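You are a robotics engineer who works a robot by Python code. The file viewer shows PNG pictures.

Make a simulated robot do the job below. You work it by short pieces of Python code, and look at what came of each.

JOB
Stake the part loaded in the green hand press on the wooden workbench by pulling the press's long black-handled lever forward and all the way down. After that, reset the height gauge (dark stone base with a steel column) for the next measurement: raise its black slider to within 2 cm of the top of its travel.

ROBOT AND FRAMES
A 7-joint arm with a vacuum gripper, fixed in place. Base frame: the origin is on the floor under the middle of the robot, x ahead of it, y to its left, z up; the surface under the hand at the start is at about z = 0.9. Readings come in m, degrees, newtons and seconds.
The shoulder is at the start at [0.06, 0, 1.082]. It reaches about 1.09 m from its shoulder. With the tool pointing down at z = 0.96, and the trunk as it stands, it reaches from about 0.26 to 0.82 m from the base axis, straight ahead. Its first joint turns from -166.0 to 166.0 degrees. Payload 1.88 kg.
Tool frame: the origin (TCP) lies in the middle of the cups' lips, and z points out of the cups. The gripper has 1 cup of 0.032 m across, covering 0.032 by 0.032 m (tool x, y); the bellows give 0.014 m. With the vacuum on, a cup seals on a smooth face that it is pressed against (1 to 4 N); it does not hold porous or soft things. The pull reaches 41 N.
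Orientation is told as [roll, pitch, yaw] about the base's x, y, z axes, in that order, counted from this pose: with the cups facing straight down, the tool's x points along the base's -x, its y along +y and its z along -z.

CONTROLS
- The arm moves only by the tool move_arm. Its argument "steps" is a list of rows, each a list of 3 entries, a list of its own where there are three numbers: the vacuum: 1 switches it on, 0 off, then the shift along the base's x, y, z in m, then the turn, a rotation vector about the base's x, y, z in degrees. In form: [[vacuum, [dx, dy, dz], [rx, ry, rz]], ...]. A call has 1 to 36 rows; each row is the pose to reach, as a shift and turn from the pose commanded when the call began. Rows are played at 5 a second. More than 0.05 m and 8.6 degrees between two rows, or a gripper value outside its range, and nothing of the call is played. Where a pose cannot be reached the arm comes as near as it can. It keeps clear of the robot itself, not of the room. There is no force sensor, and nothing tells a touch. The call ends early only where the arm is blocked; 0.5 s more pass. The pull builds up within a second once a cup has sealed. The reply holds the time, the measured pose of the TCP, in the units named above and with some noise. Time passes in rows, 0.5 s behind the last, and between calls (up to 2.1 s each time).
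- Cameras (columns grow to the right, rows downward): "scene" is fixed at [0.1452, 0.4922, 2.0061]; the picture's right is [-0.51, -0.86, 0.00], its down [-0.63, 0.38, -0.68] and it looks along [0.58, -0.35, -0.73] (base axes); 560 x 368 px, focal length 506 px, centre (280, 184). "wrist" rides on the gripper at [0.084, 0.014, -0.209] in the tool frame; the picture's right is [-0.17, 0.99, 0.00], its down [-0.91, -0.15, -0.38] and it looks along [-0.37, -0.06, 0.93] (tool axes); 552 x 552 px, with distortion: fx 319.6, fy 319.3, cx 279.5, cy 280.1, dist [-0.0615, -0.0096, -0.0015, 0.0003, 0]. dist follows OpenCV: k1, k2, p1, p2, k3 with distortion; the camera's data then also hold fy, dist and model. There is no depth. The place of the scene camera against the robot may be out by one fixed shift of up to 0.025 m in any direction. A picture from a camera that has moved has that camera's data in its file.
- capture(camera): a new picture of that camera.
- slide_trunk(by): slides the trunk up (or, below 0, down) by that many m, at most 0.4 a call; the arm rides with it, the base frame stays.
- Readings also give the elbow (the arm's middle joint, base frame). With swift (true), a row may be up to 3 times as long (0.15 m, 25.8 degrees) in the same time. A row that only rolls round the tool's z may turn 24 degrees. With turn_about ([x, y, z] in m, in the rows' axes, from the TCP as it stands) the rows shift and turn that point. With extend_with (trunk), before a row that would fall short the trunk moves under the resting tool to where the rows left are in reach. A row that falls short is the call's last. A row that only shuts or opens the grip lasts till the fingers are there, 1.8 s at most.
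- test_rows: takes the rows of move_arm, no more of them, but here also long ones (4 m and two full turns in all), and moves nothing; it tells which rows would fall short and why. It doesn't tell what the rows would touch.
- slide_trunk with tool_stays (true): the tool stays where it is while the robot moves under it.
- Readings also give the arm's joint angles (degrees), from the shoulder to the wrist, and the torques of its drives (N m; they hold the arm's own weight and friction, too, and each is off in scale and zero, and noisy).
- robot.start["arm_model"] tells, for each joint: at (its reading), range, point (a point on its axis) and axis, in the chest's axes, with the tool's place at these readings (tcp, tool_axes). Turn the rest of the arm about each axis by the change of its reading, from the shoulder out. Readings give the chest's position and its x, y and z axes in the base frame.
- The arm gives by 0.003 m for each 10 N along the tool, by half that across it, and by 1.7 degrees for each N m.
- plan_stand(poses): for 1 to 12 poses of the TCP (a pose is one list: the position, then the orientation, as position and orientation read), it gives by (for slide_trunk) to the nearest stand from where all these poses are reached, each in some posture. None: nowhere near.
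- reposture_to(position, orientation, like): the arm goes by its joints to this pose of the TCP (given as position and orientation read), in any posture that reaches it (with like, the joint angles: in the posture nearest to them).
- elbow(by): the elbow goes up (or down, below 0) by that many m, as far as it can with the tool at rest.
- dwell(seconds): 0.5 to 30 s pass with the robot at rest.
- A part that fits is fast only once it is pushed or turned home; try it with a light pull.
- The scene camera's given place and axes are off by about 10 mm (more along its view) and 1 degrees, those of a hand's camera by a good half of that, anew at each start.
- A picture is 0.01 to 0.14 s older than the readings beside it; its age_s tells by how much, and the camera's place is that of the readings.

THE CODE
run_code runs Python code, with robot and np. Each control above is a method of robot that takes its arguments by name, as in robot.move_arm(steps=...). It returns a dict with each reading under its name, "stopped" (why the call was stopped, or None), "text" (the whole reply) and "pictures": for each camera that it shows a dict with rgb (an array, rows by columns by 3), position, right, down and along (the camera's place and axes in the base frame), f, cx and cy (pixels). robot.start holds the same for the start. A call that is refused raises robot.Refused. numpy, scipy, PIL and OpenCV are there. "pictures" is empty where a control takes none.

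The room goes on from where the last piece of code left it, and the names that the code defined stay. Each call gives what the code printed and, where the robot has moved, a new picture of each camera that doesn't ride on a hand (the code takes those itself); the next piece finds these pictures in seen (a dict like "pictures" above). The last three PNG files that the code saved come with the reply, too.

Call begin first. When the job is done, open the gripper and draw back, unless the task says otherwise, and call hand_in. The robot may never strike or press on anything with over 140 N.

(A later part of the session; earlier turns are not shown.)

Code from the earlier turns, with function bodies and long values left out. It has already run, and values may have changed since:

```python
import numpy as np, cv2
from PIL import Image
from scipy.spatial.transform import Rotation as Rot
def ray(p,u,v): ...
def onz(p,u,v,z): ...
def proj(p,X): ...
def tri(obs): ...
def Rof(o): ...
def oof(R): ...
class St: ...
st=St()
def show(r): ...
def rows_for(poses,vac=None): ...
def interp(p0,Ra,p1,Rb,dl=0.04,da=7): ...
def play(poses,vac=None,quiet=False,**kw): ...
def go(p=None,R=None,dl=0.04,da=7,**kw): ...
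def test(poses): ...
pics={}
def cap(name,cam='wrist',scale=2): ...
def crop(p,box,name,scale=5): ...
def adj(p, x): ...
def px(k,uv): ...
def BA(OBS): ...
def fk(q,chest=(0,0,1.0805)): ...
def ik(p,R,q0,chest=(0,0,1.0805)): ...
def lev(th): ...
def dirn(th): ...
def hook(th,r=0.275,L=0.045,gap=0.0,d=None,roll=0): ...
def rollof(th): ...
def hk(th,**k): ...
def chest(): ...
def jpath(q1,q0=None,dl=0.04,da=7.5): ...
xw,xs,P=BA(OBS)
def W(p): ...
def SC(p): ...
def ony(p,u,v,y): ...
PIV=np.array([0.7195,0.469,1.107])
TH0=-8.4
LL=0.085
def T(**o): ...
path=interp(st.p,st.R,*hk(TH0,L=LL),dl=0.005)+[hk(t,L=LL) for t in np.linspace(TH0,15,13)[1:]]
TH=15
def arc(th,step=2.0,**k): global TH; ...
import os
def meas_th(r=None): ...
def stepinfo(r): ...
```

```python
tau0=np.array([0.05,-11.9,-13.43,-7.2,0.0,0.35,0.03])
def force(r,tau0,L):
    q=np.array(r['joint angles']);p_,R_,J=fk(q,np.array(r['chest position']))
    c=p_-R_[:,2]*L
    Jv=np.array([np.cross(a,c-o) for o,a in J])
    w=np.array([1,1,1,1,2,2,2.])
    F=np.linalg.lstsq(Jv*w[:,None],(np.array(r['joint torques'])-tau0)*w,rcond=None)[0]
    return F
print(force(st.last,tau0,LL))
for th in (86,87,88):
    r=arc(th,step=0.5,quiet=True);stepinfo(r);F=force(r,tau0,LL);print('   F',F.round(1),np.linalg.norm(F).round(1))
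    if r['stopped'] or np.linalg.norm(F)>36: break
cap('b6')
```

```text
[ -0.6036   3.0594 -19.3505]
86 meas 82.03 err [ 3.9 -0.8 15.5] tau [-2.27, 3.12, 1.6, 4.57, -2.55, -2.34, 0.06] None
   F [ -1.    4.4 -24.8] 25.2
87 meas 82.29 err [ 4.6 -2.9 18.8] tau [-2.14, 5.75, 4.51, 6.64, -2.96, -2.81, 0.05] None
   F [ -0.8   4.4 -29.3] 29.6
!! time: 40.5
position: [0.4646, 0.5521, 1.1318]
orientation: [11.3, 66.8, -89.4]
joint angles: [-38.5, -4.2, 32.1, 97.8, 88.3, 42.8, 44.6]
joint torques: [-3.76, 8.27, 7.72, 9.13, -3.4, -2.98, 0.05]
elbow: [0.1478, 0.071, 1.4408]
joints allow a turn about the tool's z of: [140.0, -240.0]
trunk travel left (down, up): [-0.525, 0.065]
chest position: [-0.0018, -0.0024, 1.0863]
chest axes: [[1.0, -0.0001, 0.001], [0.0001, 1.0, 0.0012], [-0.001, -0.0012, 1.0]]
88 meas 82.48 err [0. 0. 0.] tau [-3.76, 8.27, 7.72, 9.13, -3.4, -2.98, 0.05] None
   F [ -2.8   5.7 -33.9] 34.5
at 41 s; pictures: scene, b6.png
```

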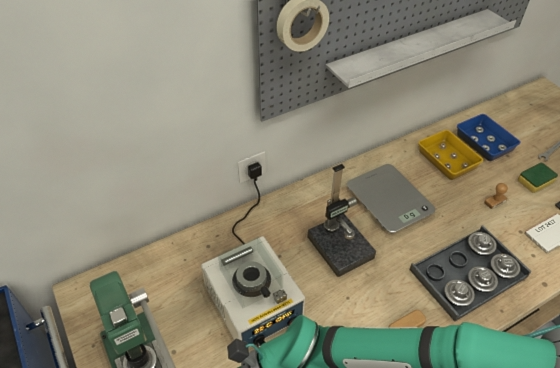

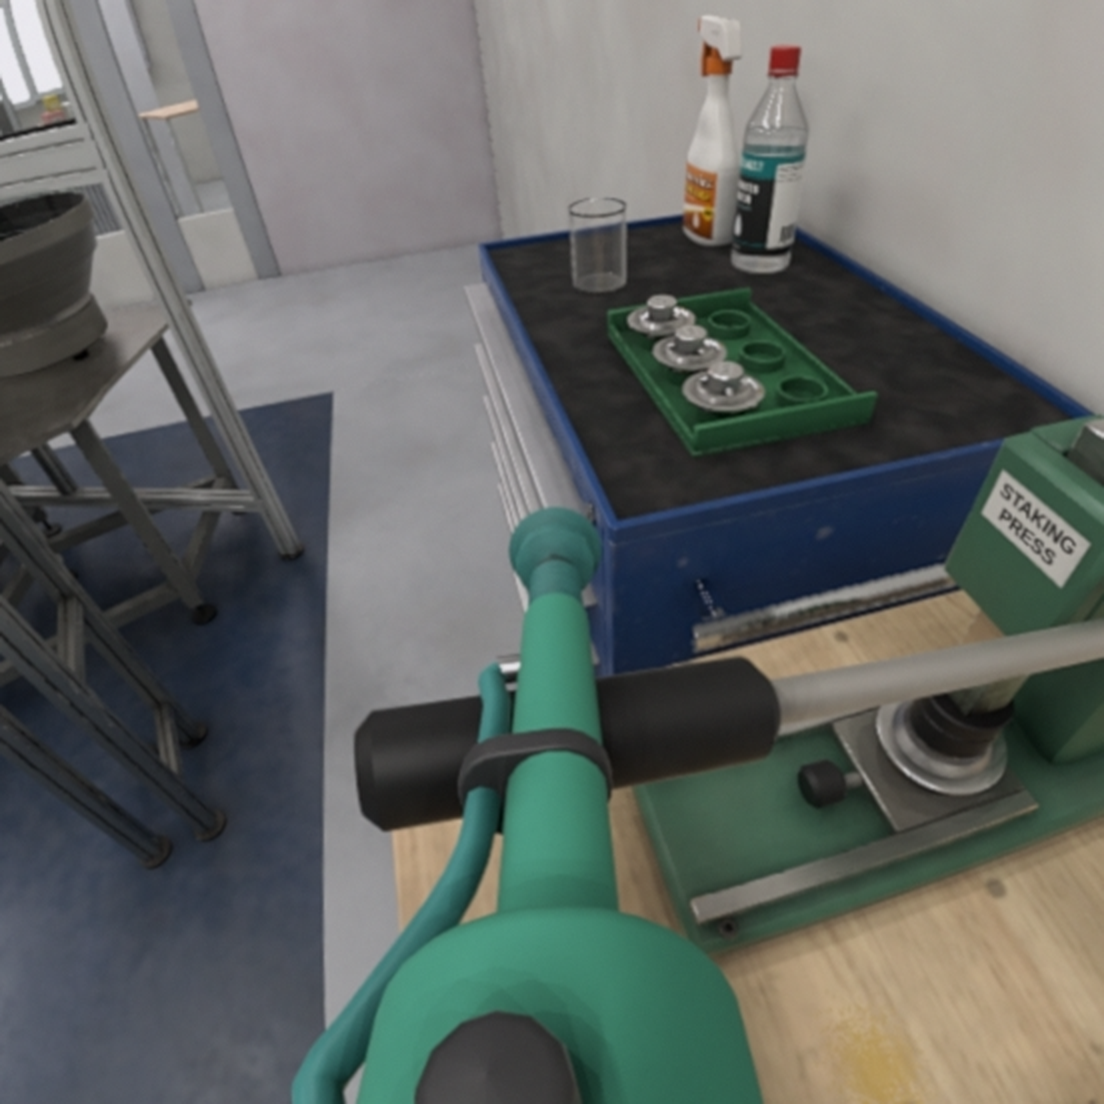

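```python
st.p,st.R=hk(88,L=LL)
known=dict(boltFR=P['boltFR'],railFR=P['railFR'],knob=P['knob'],label=P['label'],k2=P['k2'],k3=P['k3'])
ob=dict(b5=dict(boltFR=(771,936),railFR=(736,912),knob=(856,782),label=(1040,505),k3=(1046,877)),
        b6=dict(boltFR=(727,927),railFR=(695,903),knob=(822,783),label=(1036,528),k3=(995,887)),
        b4=dict(boltFR=(1034,1004),railFR=(996,1000),knob=(1038,823),k2=(816,924)))
lv=dict(b5=[(378,789),(782,700),(1090,620)],b6=[(370,769),(778,707),(1090,645)],b4=[(390,820),(770,683),(1090,562)])
for k in ('b4','b5','b6'):
    c=W(pics[k])
    print(k,{n:((proj(c,known[n])[0]+.5)*2-.5-uv).round(0).tolist() for n,uv in ob[k].items()})
    for uv in lv[k]:
        X=ony(c,*px('w',uv),0.469)-PIV; print('   r',np.hypot(X[0],X[2]).round(3),'th',np.degrees(np.arctan2(-X[0],X[2])).round(2))
crop(pics['b5'],(400,280,552,440),'c1',7);crop(pics['b6'],(390,280,542,440),'c2',7)
```

```text
b4 {'boltFR': [-0.0, -3.0], 'railFR': [2.0, 5.0], 'knob': [1.0, 0.0], 'k2': [-1.0, 0.0]}
   r 0.318 th 54.3
   r 0.218 th 54.38
   r 0.088 th 55.97
b5 {'boltFR': [1.0, -2.0], 'railFR': [2.0, 8.0], 'knob': [0.0, 0.0], 'label': [-3.0, -2.0], 'k3': [-0.0, -4.0]}
   r 0.318 th 79.89
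   r 0.217 th 80.47
   r 0.107 th 81.49
b6 {'boltFR': [0.0, -2.0], 'railFR': [-0.0, 7.0], 'knob': [-2.0, -0.0], 'label': [-6.0, -0.0], 'k3': [-1.0, -2.0]}
   r 0.317 th 80.3
   r 0.215 th 81.1
   r 0.099 th 81.99
at 41 s; pictures: c1.png, c2.png
```

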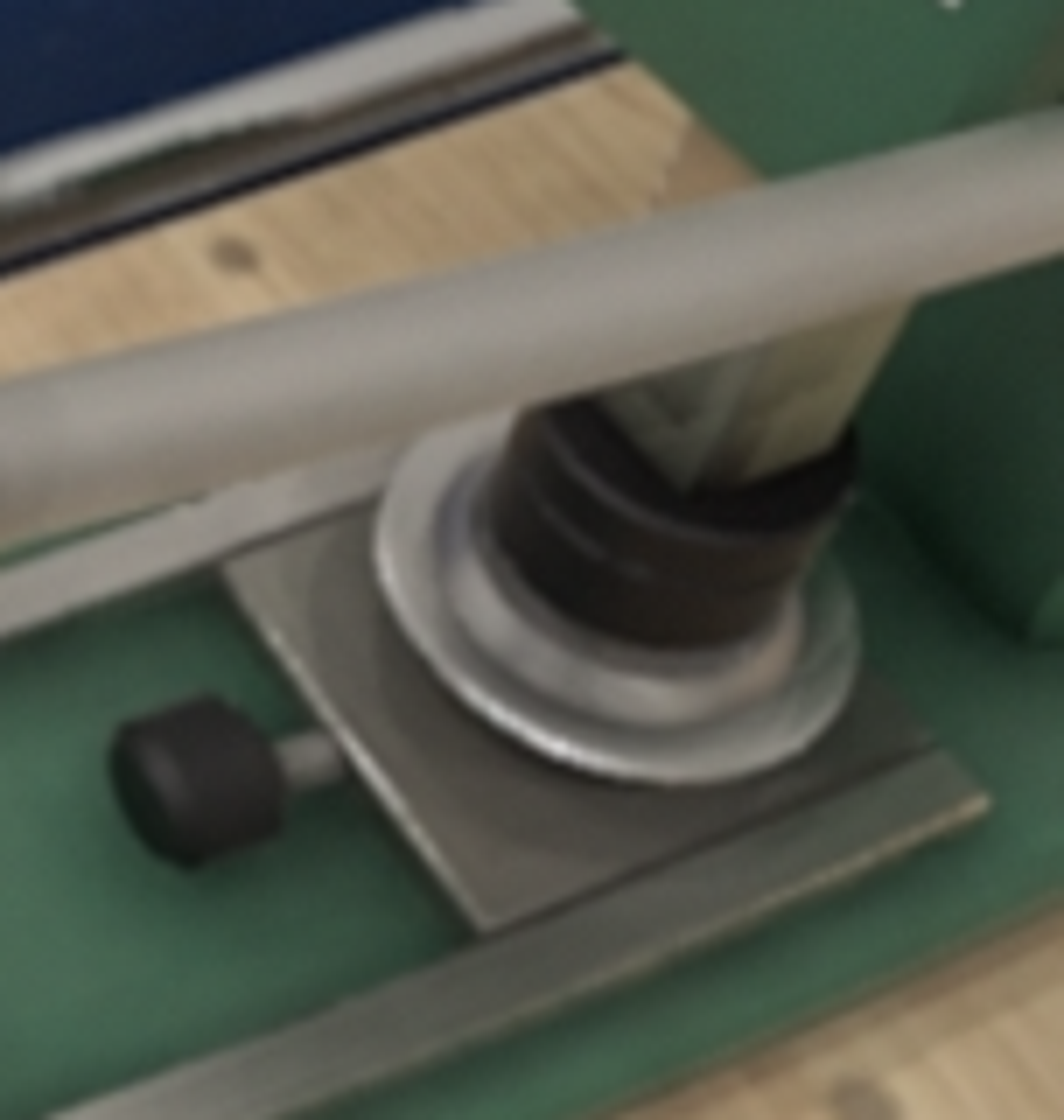

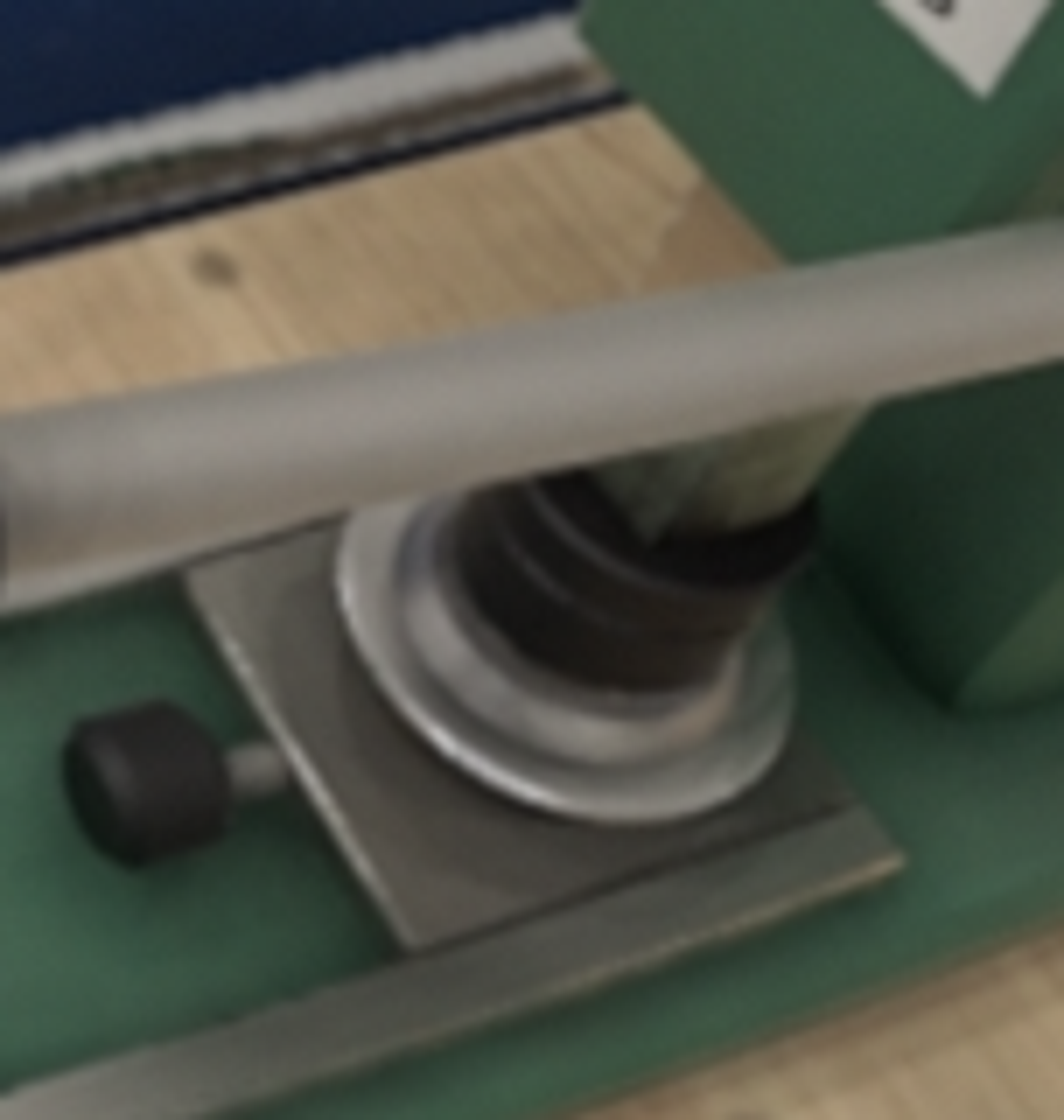

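```python
def play(poses,vac=None,quiet=False,tol=0.05,**kw):
    if vac is not None: st.vac=vac
    for i in range(0,len(poses),36):
        ch=poses[i:i+36]
        r=robot.move_arm(steps=rows_for(ch),**kw); st.last=r
        st.p,st.R=np.array(ch[-1][0]),ch[-1][1]
        err=np.array(r['position'])-st.p
        ae=np.degrees(np.linalg.norm(Rot.from_matrix(Rof(r['orientation'])@st.R.T).as_rotvec()))
        if not quiet: show(r);print('  err mm',err*1000,'ang',round(ae,2))
        if r['stopped'] or 'out of reach' in r['text'] or np.linalg.norm(err)>tol:
            print('!!',r['text']); st.p=np.array(r['position']);st.R=Rof(r['orientation']);r['bad']=True;break
    return r
for th in (89,90,90.5):
    r=arc(th,step=0.5,quiet=True);stepinfo(r);F=force(r,tau0,LL);print('   F',F.round(1),np.linalg.norm(F).round(1))
    if r.get('bad') or np.linalg.norm(F)>45: break
if not r.get('bad'):
    r=robot.dwell(seconds=1.0);st.last=r;stepinfo(r)
cap('b7')
```

```text
89 meas 82.47 err [ 6.4  0.5 25.1] tau [-2.06, 9.99, 9.29, 9.83, -3.53, -3.52, 0.08] None
   F [ -0.2   4.8 -36.5] 36.8
90 meas 83.01 err [ 7.2  0.4 26.9] tau [-0.62, 10.06, 9.91, 11.01, -3.59, -3.64, 0.01] None
   F [ -0.9   0.4 -36.8] 36.9
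90.5 meas 82.9 err [ 7.6  3.1 28.3] tau [1.07, 10.12, 10.44, 11.74, -3.57, -4.19, 0.02] None
   F [  0.2  -3.  -37.3] 37.5
90.5 meas 82.85 err [ 7.8  3.  28.2] tau [1.59, 9.86, 10.71, 11.63, -3.64, -4.07, 0.04] None
at 44 s; pictures: scene, b7.png
```

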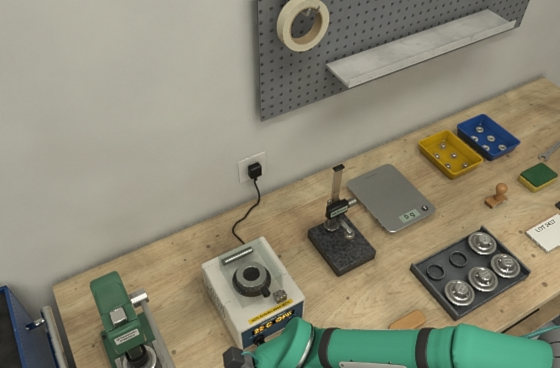

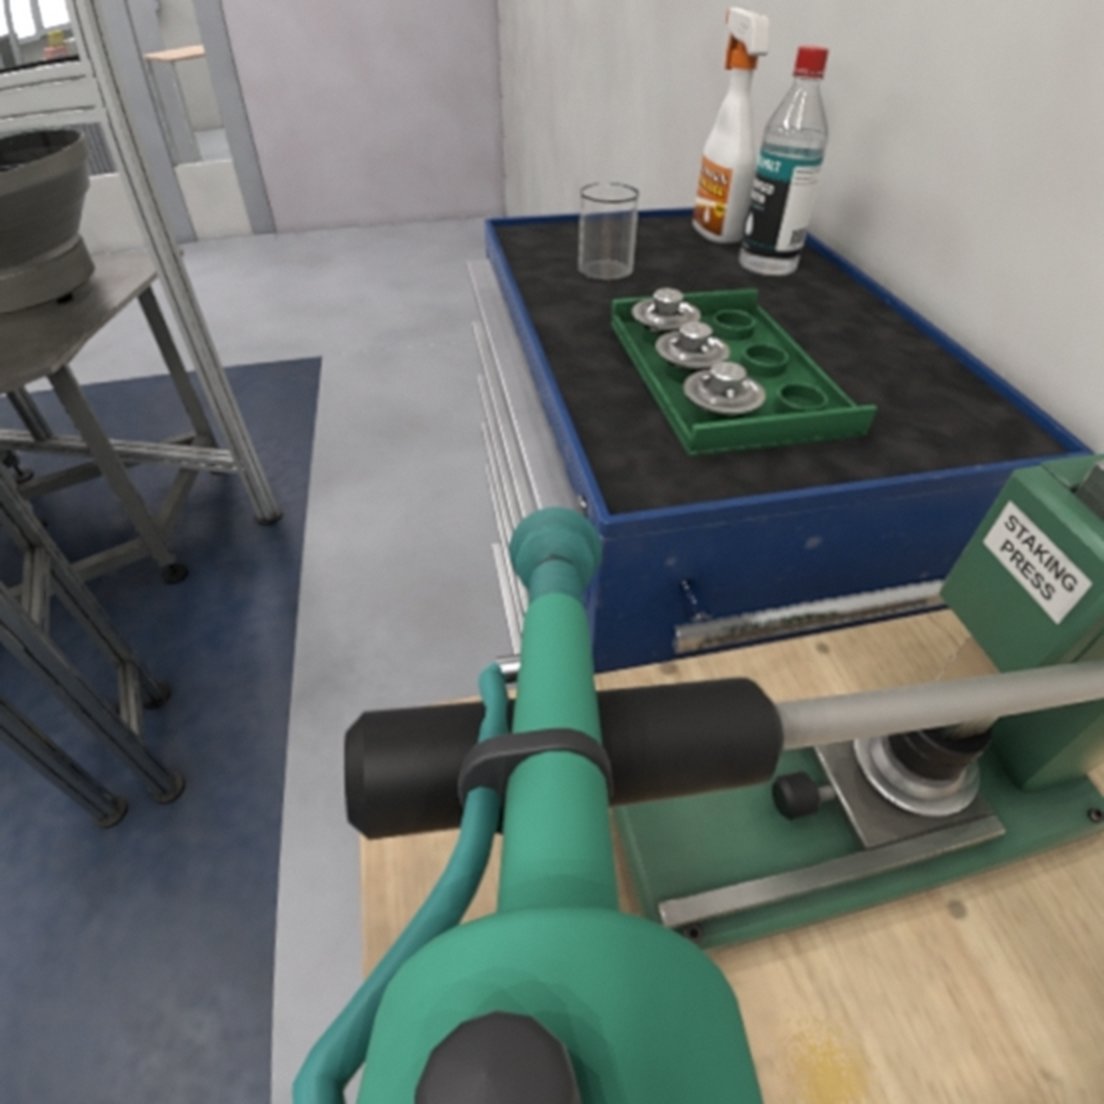

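```python
for th in (86,82,80,78,70):
    r=arc(th,step=1.0,quiet=True);stepinfo(r)
    if th==80: cap('b8')
    if r.get('bad'): break
cap('b9')
```

```text
86 meas 81.8 err [ 3.8  5.1 13.1] tau [1.07, -1.18, -0.01, 4.35, -2.59, -1.78, 0.1] None
82 meas 80.37 err [2.5 5.3 3.8] tau [2.03, -10.35, -9.86, -3.09, -0.81, -0.39, 0.08] None
80 meas 79.72 err [ 0.3  1.5 -0.3] tau [0.48, -12.08, -13.32, -6.58, -0.09, 0.44, 0.05] None
78 meas 78.06 err [-0.3  1.9 -1.7] tau [1.02, -11.65, -13.78, -7.15, 0.03, 0.23, 0.07] None
70 meas 69.79 err [ 2.3  1.9 -1. ] tau [0.73, -12.31, -14.12, -7.7, -0.03, 0.12, 0.06] None
at 50 s; pictures: scene, b8.png, b9.png
```

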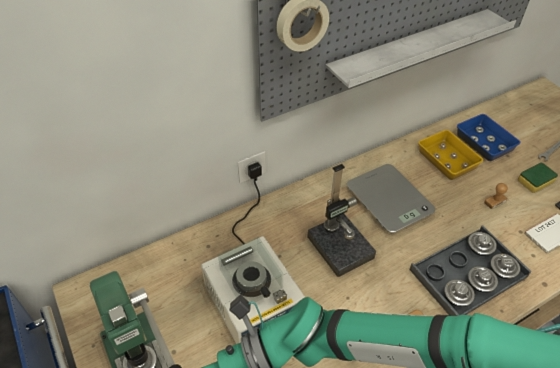

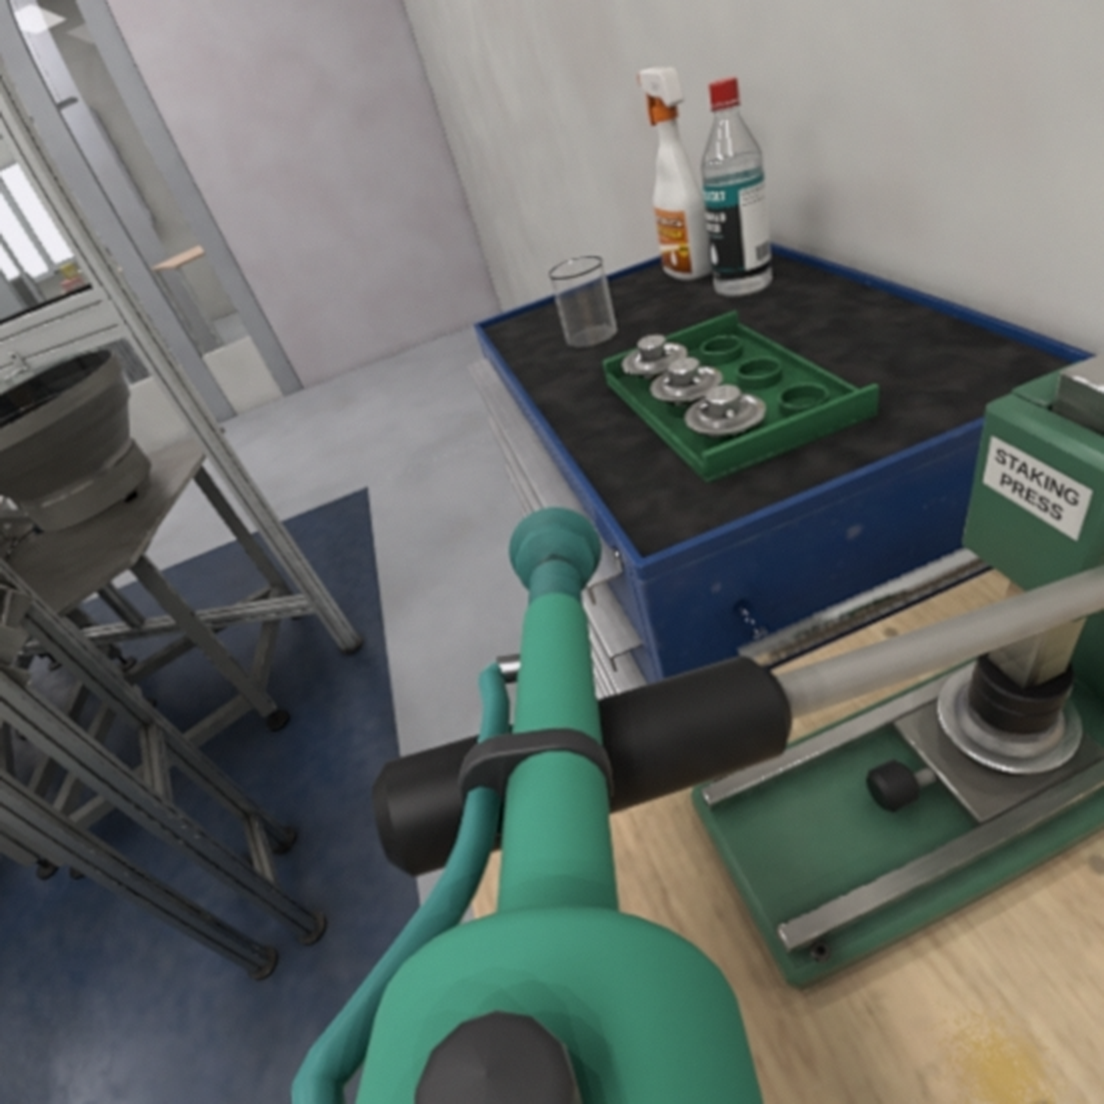

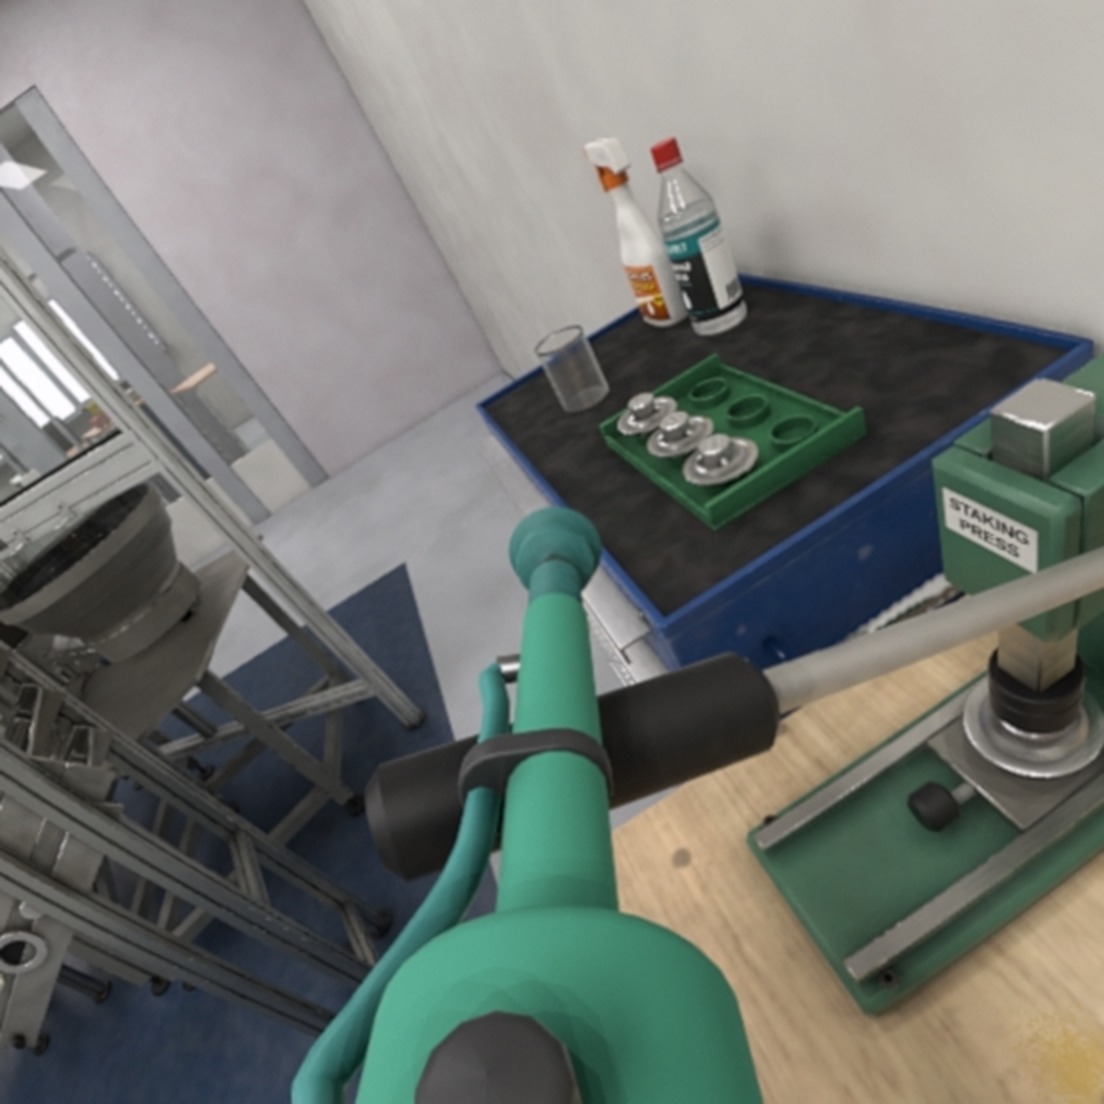

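```python
def oncyl(c,uv,cx,cy):
    o,d=ray(c,*px('w',uv))
    t=((np.array([cx,cy])-o[:2])@d[:2])/(d[:2]@d[:2]);X=o+d*t
    return X
def overlay(k,circles,box,name,scale=8,lines=()):
    c=W(pics[k]);im=np.array(Image.fromarray(pics[k]['rgb']).crop(box).resize(((box[2]-box[0])*scale,(box[3]-box[1])*scale),Image.BICUBIC))
    for (x,y,z,r,col) in circles:
        a=np.linspace(0,2*np.pi,40);uv=(proj(c,np.c_[x+r*np.cos(a),y+r*np.sin(a),z+0*a])-box[:2]+0.5)*scale
        for u in uv: cv2.circle(im,tuple(int(round(v)) for v in u),2,col,-1)
    if name: Image.fromarray(im).save(name+'.png')
    return im
cs=[(0.670,0.522,0.952,0.038,(255,0,0)),(0.670,0.522,0.982,0.012,(0,255,0)),(0.670,0.522,0.962,0.021,(0,0,255))]
overlay('b8',cs,(440,290,552,410),'c1')
overlay('a3',cs,(345,150,457,250),'c2')
overlay('a2',cs,(205,140,300,235),'c3')
print('ram top b9',oncyl(W(pics['b9']),(1043,404),0.671,0.521),'b4',oncyl(W(pics['b4']),(985,451),0.671,0.521))
```

```text
ram top b9 [0.6722 0.5195 1.1648] b4 [0.672  0.5202 1.172 ]
at 50 s; pictures: c1.png, c2.png, c3.png
```

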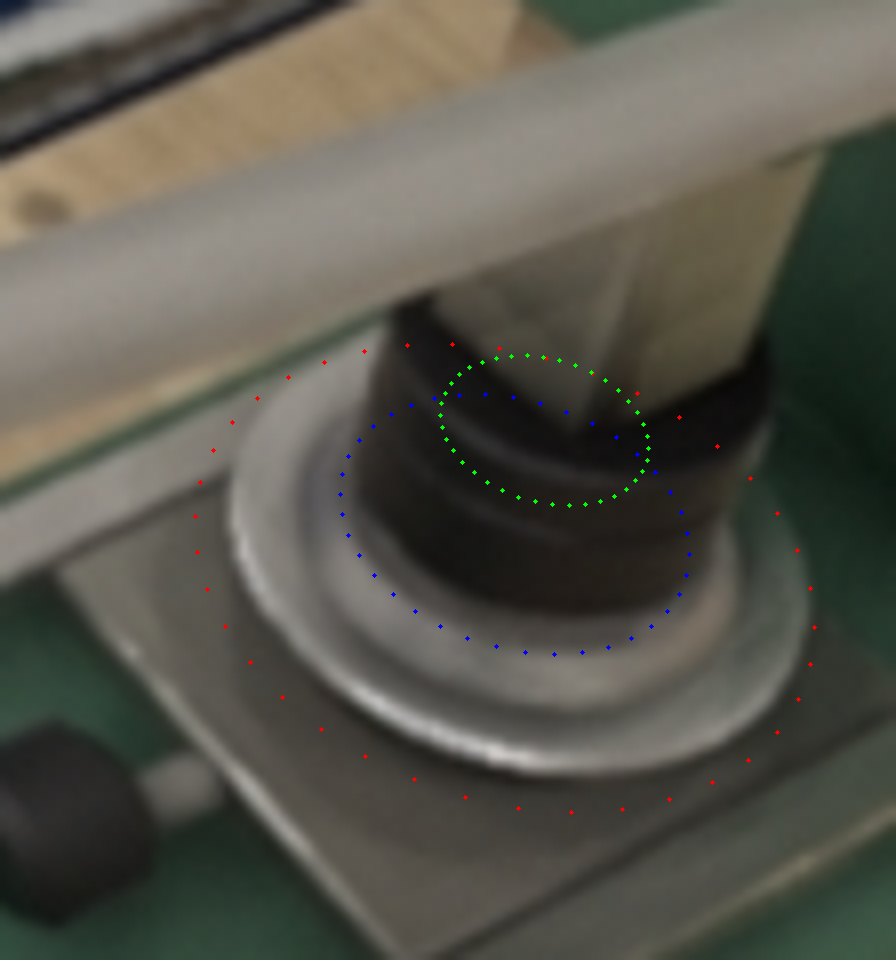

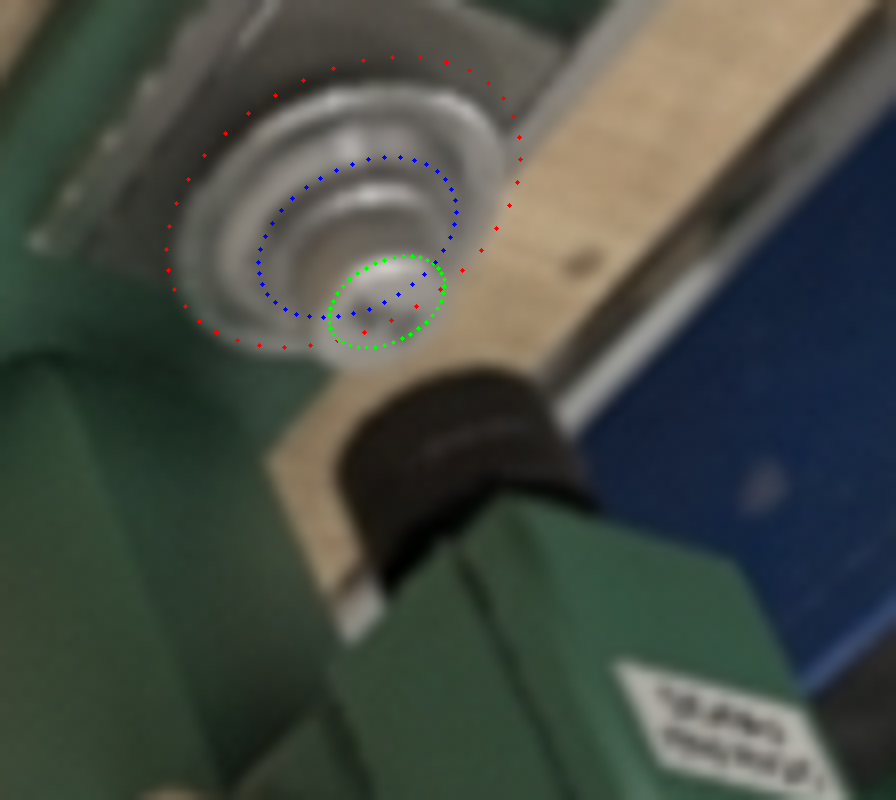

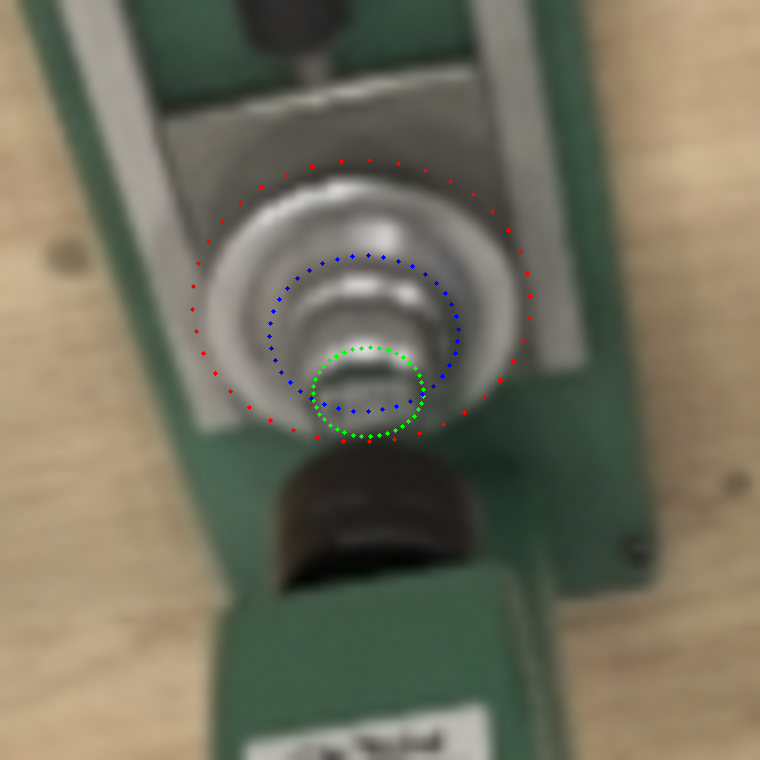

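```python
r=arc(30,step=2.5); cap('b10')
if not r.get('bad'):
    r=arc(TH0,step=2.0)
if not r.get('bad'):
    r=play(interp(st.p,st.R,*hk(TH0,L=LL,gap=0.016),dl=0.005))
cap('b11')
```

```text
t 53.6 pos [0.6308, 0.5444, 1.3514] ori [-86.1, 33.6, 162.1] stopped None
  q [-28.8, 10.1, 14.7, 82.2, 91.2, 49.9, 111.3] tau [-0.75, -18.36, -16.14, -9.44, 0.31, 1.01, 0.06] elbow [0.1911, 0.0738, 1.4402] trunk [-0.525, 0.065]
  err mm [ 1.0432  1.8653 -0.3288] ang 0.41
t 58.0 pos [0.8156, 0.5394, 1.3739] ori [-89.6, 16.3, 155.4] stopped None
  q [-22.5, 41.4, 1.2, 49.7, 78.9, 49.9, 147.5] tau [0.71, -25.89, -18.14, -9.67, 0.49, 0.23, 0.05] elbow [0.3325, 0.112, 1.355] trunk [-0.525, 0.065]
  err mm [ 0.0298  2.5929 -2.1605] ang 0.47
t 59.8 pos [0.8316, 0.534, 1.3724] ori [-89.7, 16.3, 155.2] stopped None
  q [-21.7, 44.9, -0.3, 45.8, 76.7, 50.6, 150.1] tau [0.48, -26.66, -18.69, -10.17, 0.51, 0.17, 0.04] elbow [0.3486, 0.1115, 1.3419] trunk [-0.525, 0.065]
  err mm [ 1.6341  3.8447 -1.5348] ang 0.4
at 60 s; pictures: scene, b10.png, b11.png
```

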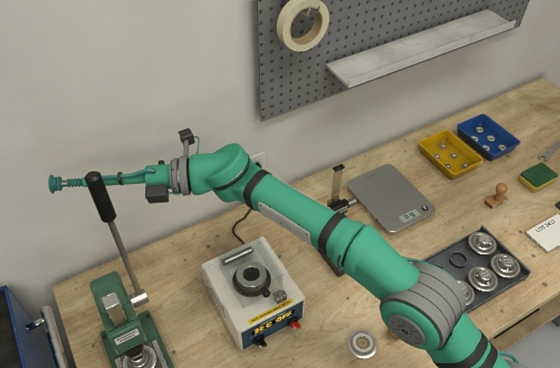

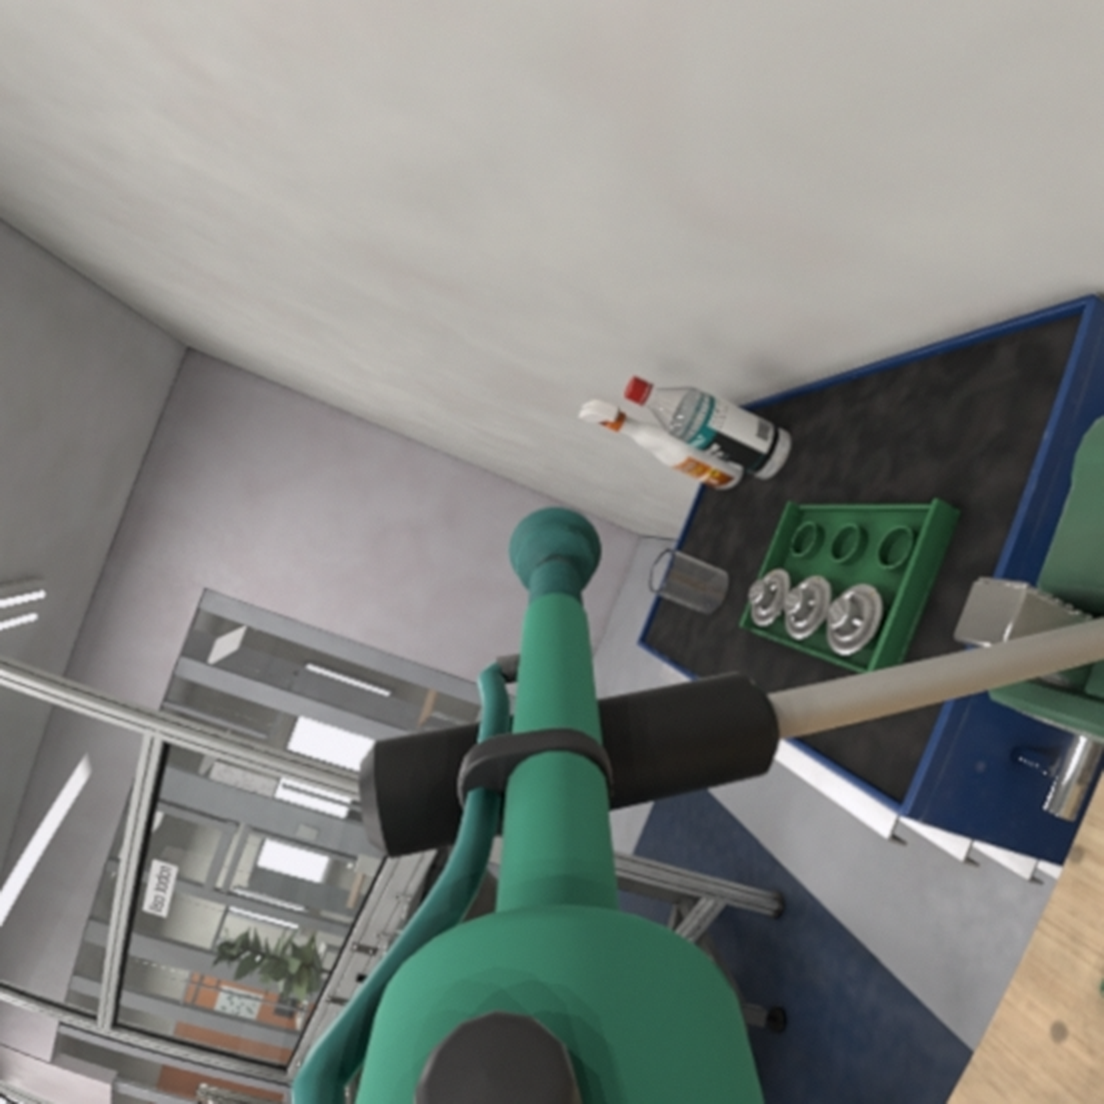

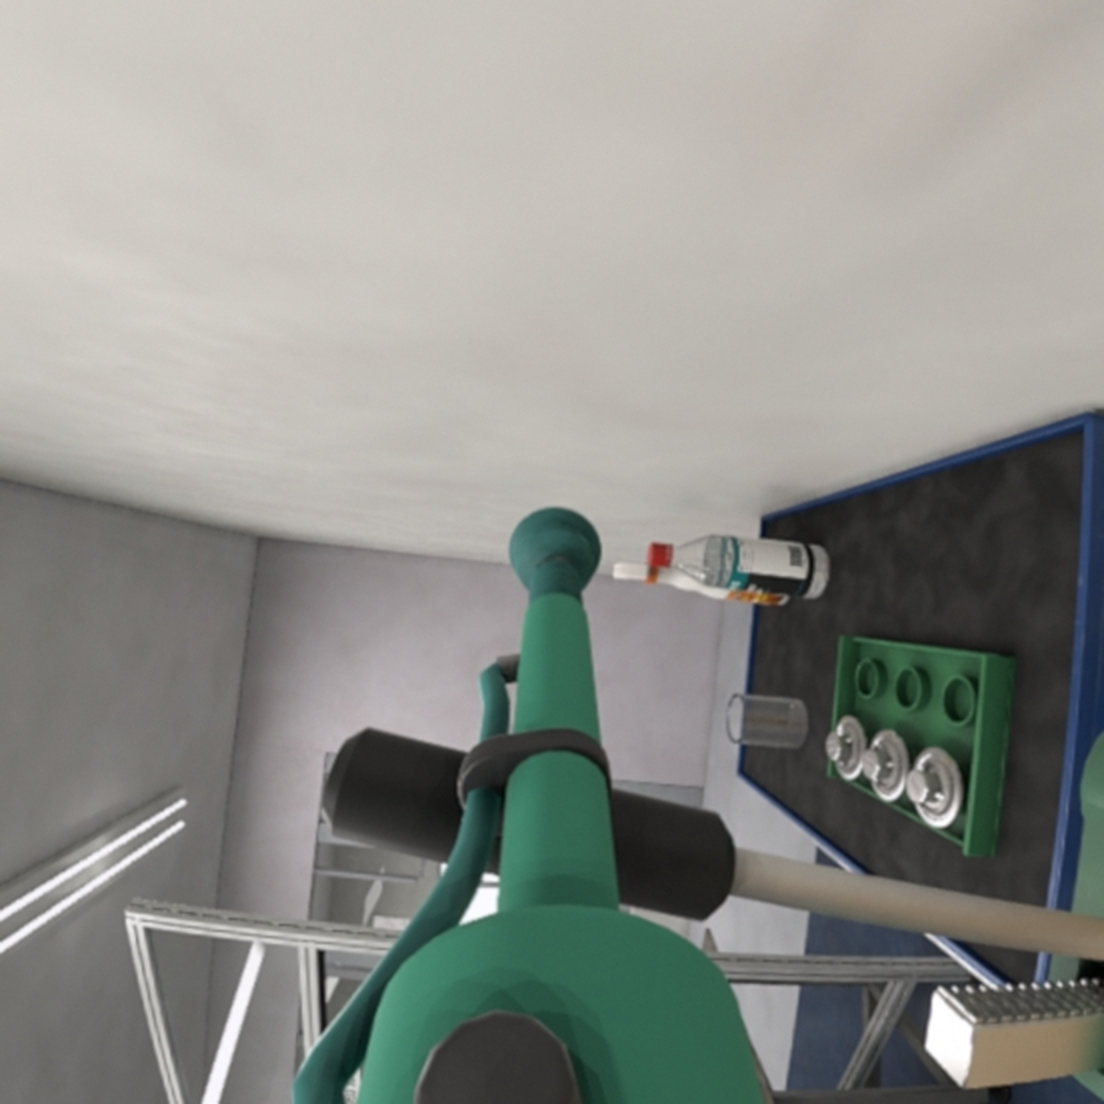

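```python
path=interp(st.p,st.R,*hk(TH0,L=-0.03,gap=0.022),dl=0.02)
path+=interp(*path[-1],*hk(TH0,L=-0.10,gap=0.025),dl=0.03)
play(path)
def Rd(az,el,roll=0):
    az,el=np.radians([az,el]);d=np.array([np.cos(az)*np.cos(el),np.sin(az)*np.cos(el),np.sin(el)])
    x=np.array([0,0,1.])-d*d[2];x/=np.linalg.norm(x)
    return np.c_[x,np.cross(d,x),d]@Rot.from_euler('z',roll,degrees=True).as_matrix()
pa=interp(st.p,st.R,np.array([0.56,0.36,1.28]),Rd(60,-15))
pa+=interp(*pa[-1],np.array([0.53,0.42,1.06]),Rd(60,-20))
q=np.array(st.last['joint angles'])
for a,b in pa[::3]:
    q,e=ik(a,b,q);print(a,q.round(0),round(e,2),fk(q)[2][5][0])
_=test(pa)
```

```text
t 62.5 pos [0.7616, 0.362, 1.3709] ori [-89.7, 16.3, 155.2] stopped None
  q [-8.3, 19.2, 10.3, 74.3, 79.9, 67.8, 128.9] tau [0.63, -19.58, -17.01, -9.94, 0.55, 0.51, 0.07] elbow [0.2565, 0.0269, 1.4251] trunk [-0.525, 0.065]
  err mm [ 1.1352  3.5251 -1.839 ] ang 0.4
[0.7422 0.3586 1.3643] [ -8.  16.  11.  77.  79.  68. 122.] 0.0 [0.6157 0.0801 1.3723]
[0.6876 0.359  1.339 ] [ -9.   7.  15.  86.  76.  66. 102.] 0.0 [0.5622 0.0818 1.3715]
[0.6329 0.3594 1.3137] [-11.  -4.  18.  95.  76.  60.  84.] 0.0 [0.5018 0.0886 1.3693]
[0.5782 0.3599 1.2884] [-15. -14.  22. 103.  78.  52.  67.] 0.0 [0.4354 0.0996 1.3627]
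[0.55   0.38   1.2067] [-20. -19.  31. 109.  90.  45.  50.] 0.0 [0.4033 0.1262 1.2944]
[0.535  0.41   1.0967] [-26. -18.  44. 108. 108.  44.  31.] 0.0 [0.3904 0.1597 1.1971]
every row is in reach
at 63 s; pictures: scene
```

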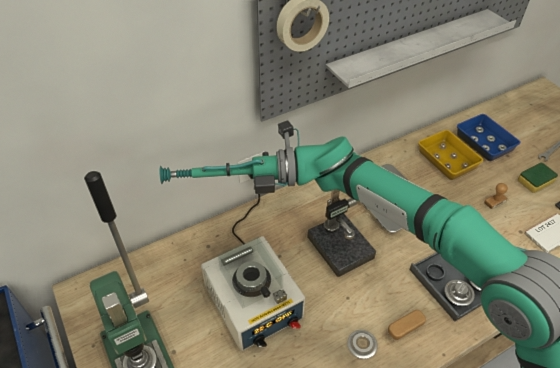

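```python
play(pa)
p=cap('d1')
uv=proj(W(p),[0.67,0.522,0.97])[0].astype(int);print(uv)
crop(p,(uv[0]-55,uv[1]-60,uv[0]+55,uv[1]+50),'c1',8)
```

```text
t 67.0 pos [0.5333, 0.4221, 1.0576] ori [0.4, 70.0, -120.1] stopped None
  q [-27.9, -13.7, 45.8, 107.3, 116.2, 45.1, 21.3] tau [1.03, -10.46, -15.03, -7.68, 0.16, 0.76, 0.09] elbow [0.1384, 0.0431, 1.4298] trunk [-0.525, 0.065]
  err mm [ 3.3  2.1 -2.4] ang 0.5
[331 239]
at 67 s; pictures: scene, d1.png, c1.png
```

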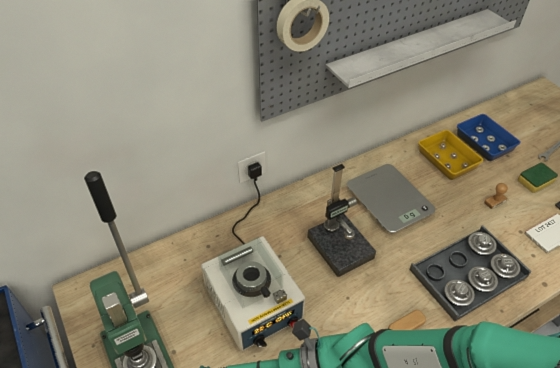

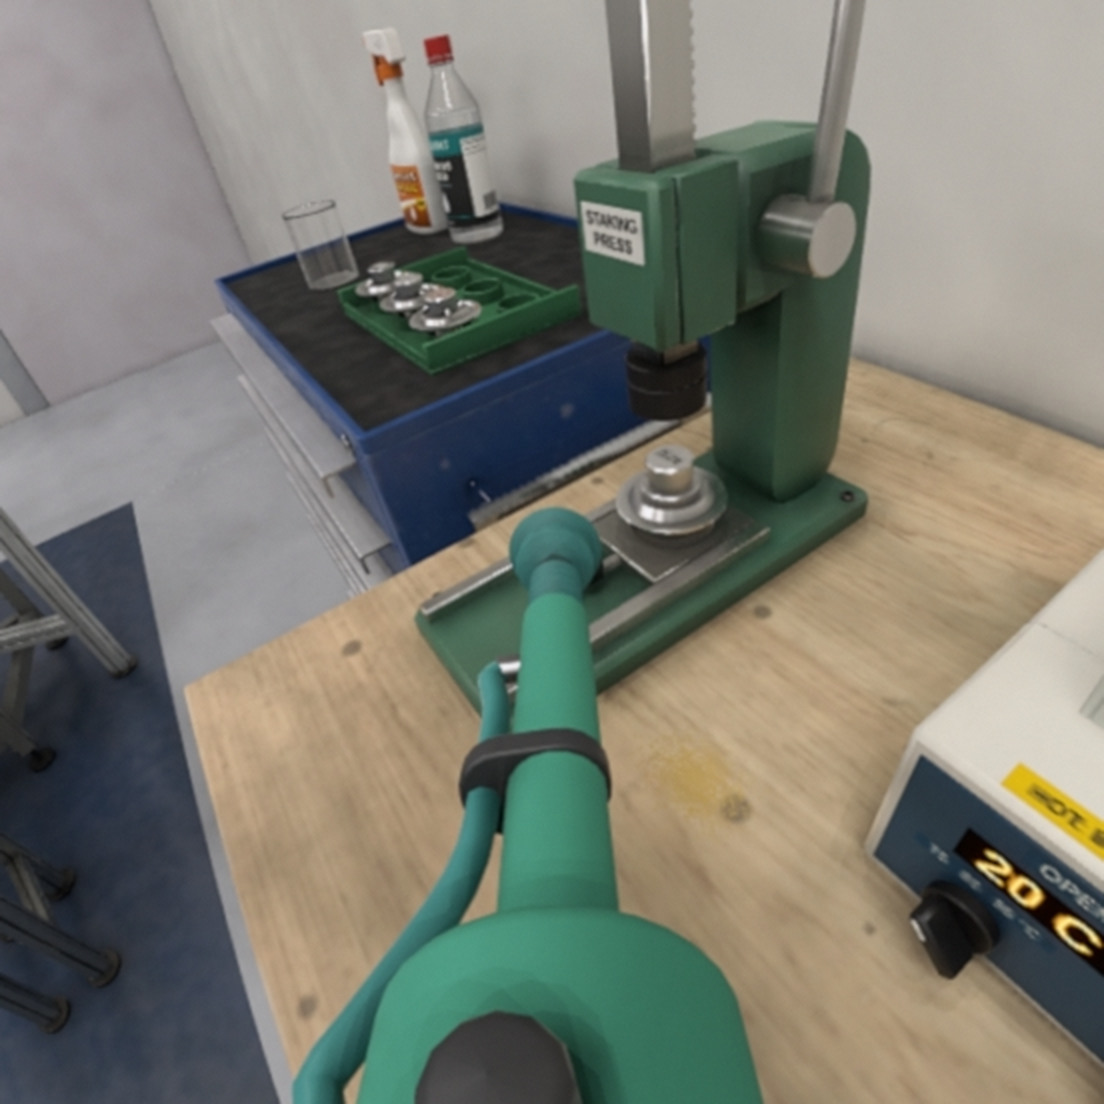

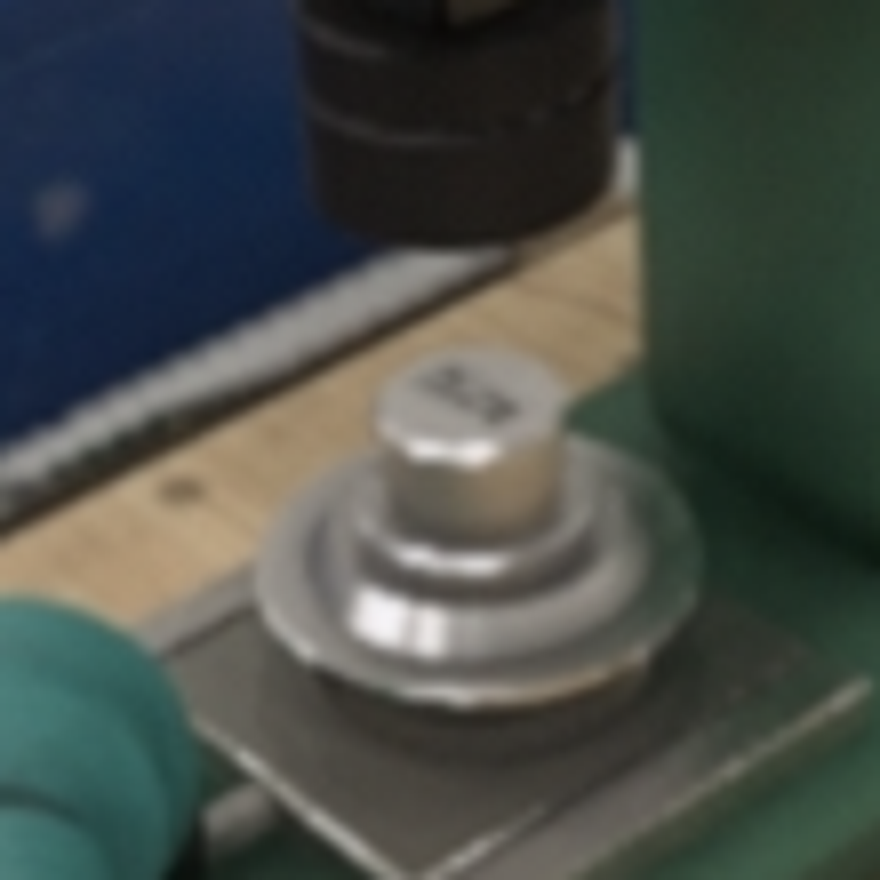

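```python
def chk(pa,n=3):
    q=np.array(st.last['joint angles'])
    for i,(a,b) in enumerate(pa):
        q,e=ik(a,b,q,chest())
        if i%n==0 or i==len(pa)-1: print(i,a,q.round(0),round(e,2),'wrist',fk(q,chest())[2][5][0])
    return test(pa[:36])
pa=interp(st.p,st.R,np.array([0.55,0.38,1.22]),Rd(60,-20))
pa+=interp(*pa[-1],np.array([0.66,0.08,1.20]),Rd(15,-30))
pa+=interp(*pa[-1],np.array([0.68,0.04,1.10]),Rd(5,-25))
chk(pa);
overlay('d1',[(0.670,0.522,0.956,0.035,(255,0,0)),(0.670,0.522,0.984,0.013,(0,255,0))],(280,190,390,290),'c1')
overlay('a3',[(0.670,0.522,0.956,0.035,(255,0,0)),(0.670,0.522,0.984,0.013,(0,255,0))],(345,140,457,240),'c2');
```

```text
0 [0.534 0.412 1.092] [-26. -15.  41. 109. 110.  44.  28.] 0.0 wrist [0.3901 0.163  1.1967]
3 [0.546 0.388 1.188] [-22. -16.  28. 111.  90.  42.  51.] 0.0 wrist [0.4021 0.139  1.2926]
6 [0.5744 0.3133 1.2156] [-16. -19.  23. 114.  82.  36.  65.] 0.0 wrist [0.3933 0.0954 1.331 ]
9 [0.6111 0.2133 1.2089] [ -9. -20.  19. 117.  79.  27.  77.] 0.0 wrist [0.3862 0.0532 1.3409]
12 [0.6478 0.1133 1.2022] [ -4. -15.  12. 119.  69.  18.  95.] 0.0 wrist [0.3964 0.0209 1.3502]
15 [0.6733 0.0533 1.1333] [ -2. -41.  63.  94.  87.   6.  87.] 0.01 wrist [0.4027 0.014  1.2706]
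16 [0.68 0.04 1.1 ] [ -3. -53.  85.  83.  91.   2.  87.] 0.01 wrist [0.4037 0.0159 1.2293]
would fall short: row 17 (row 17: the arm would meet the robot's body; short by 0.009 m and 1.0 degrees; another posture of the arm reaches the last pose; with extend_with the robot looks for a place from which the rows are in reach)
at 67 s; pictures: scene, c1.png, c2.png
```

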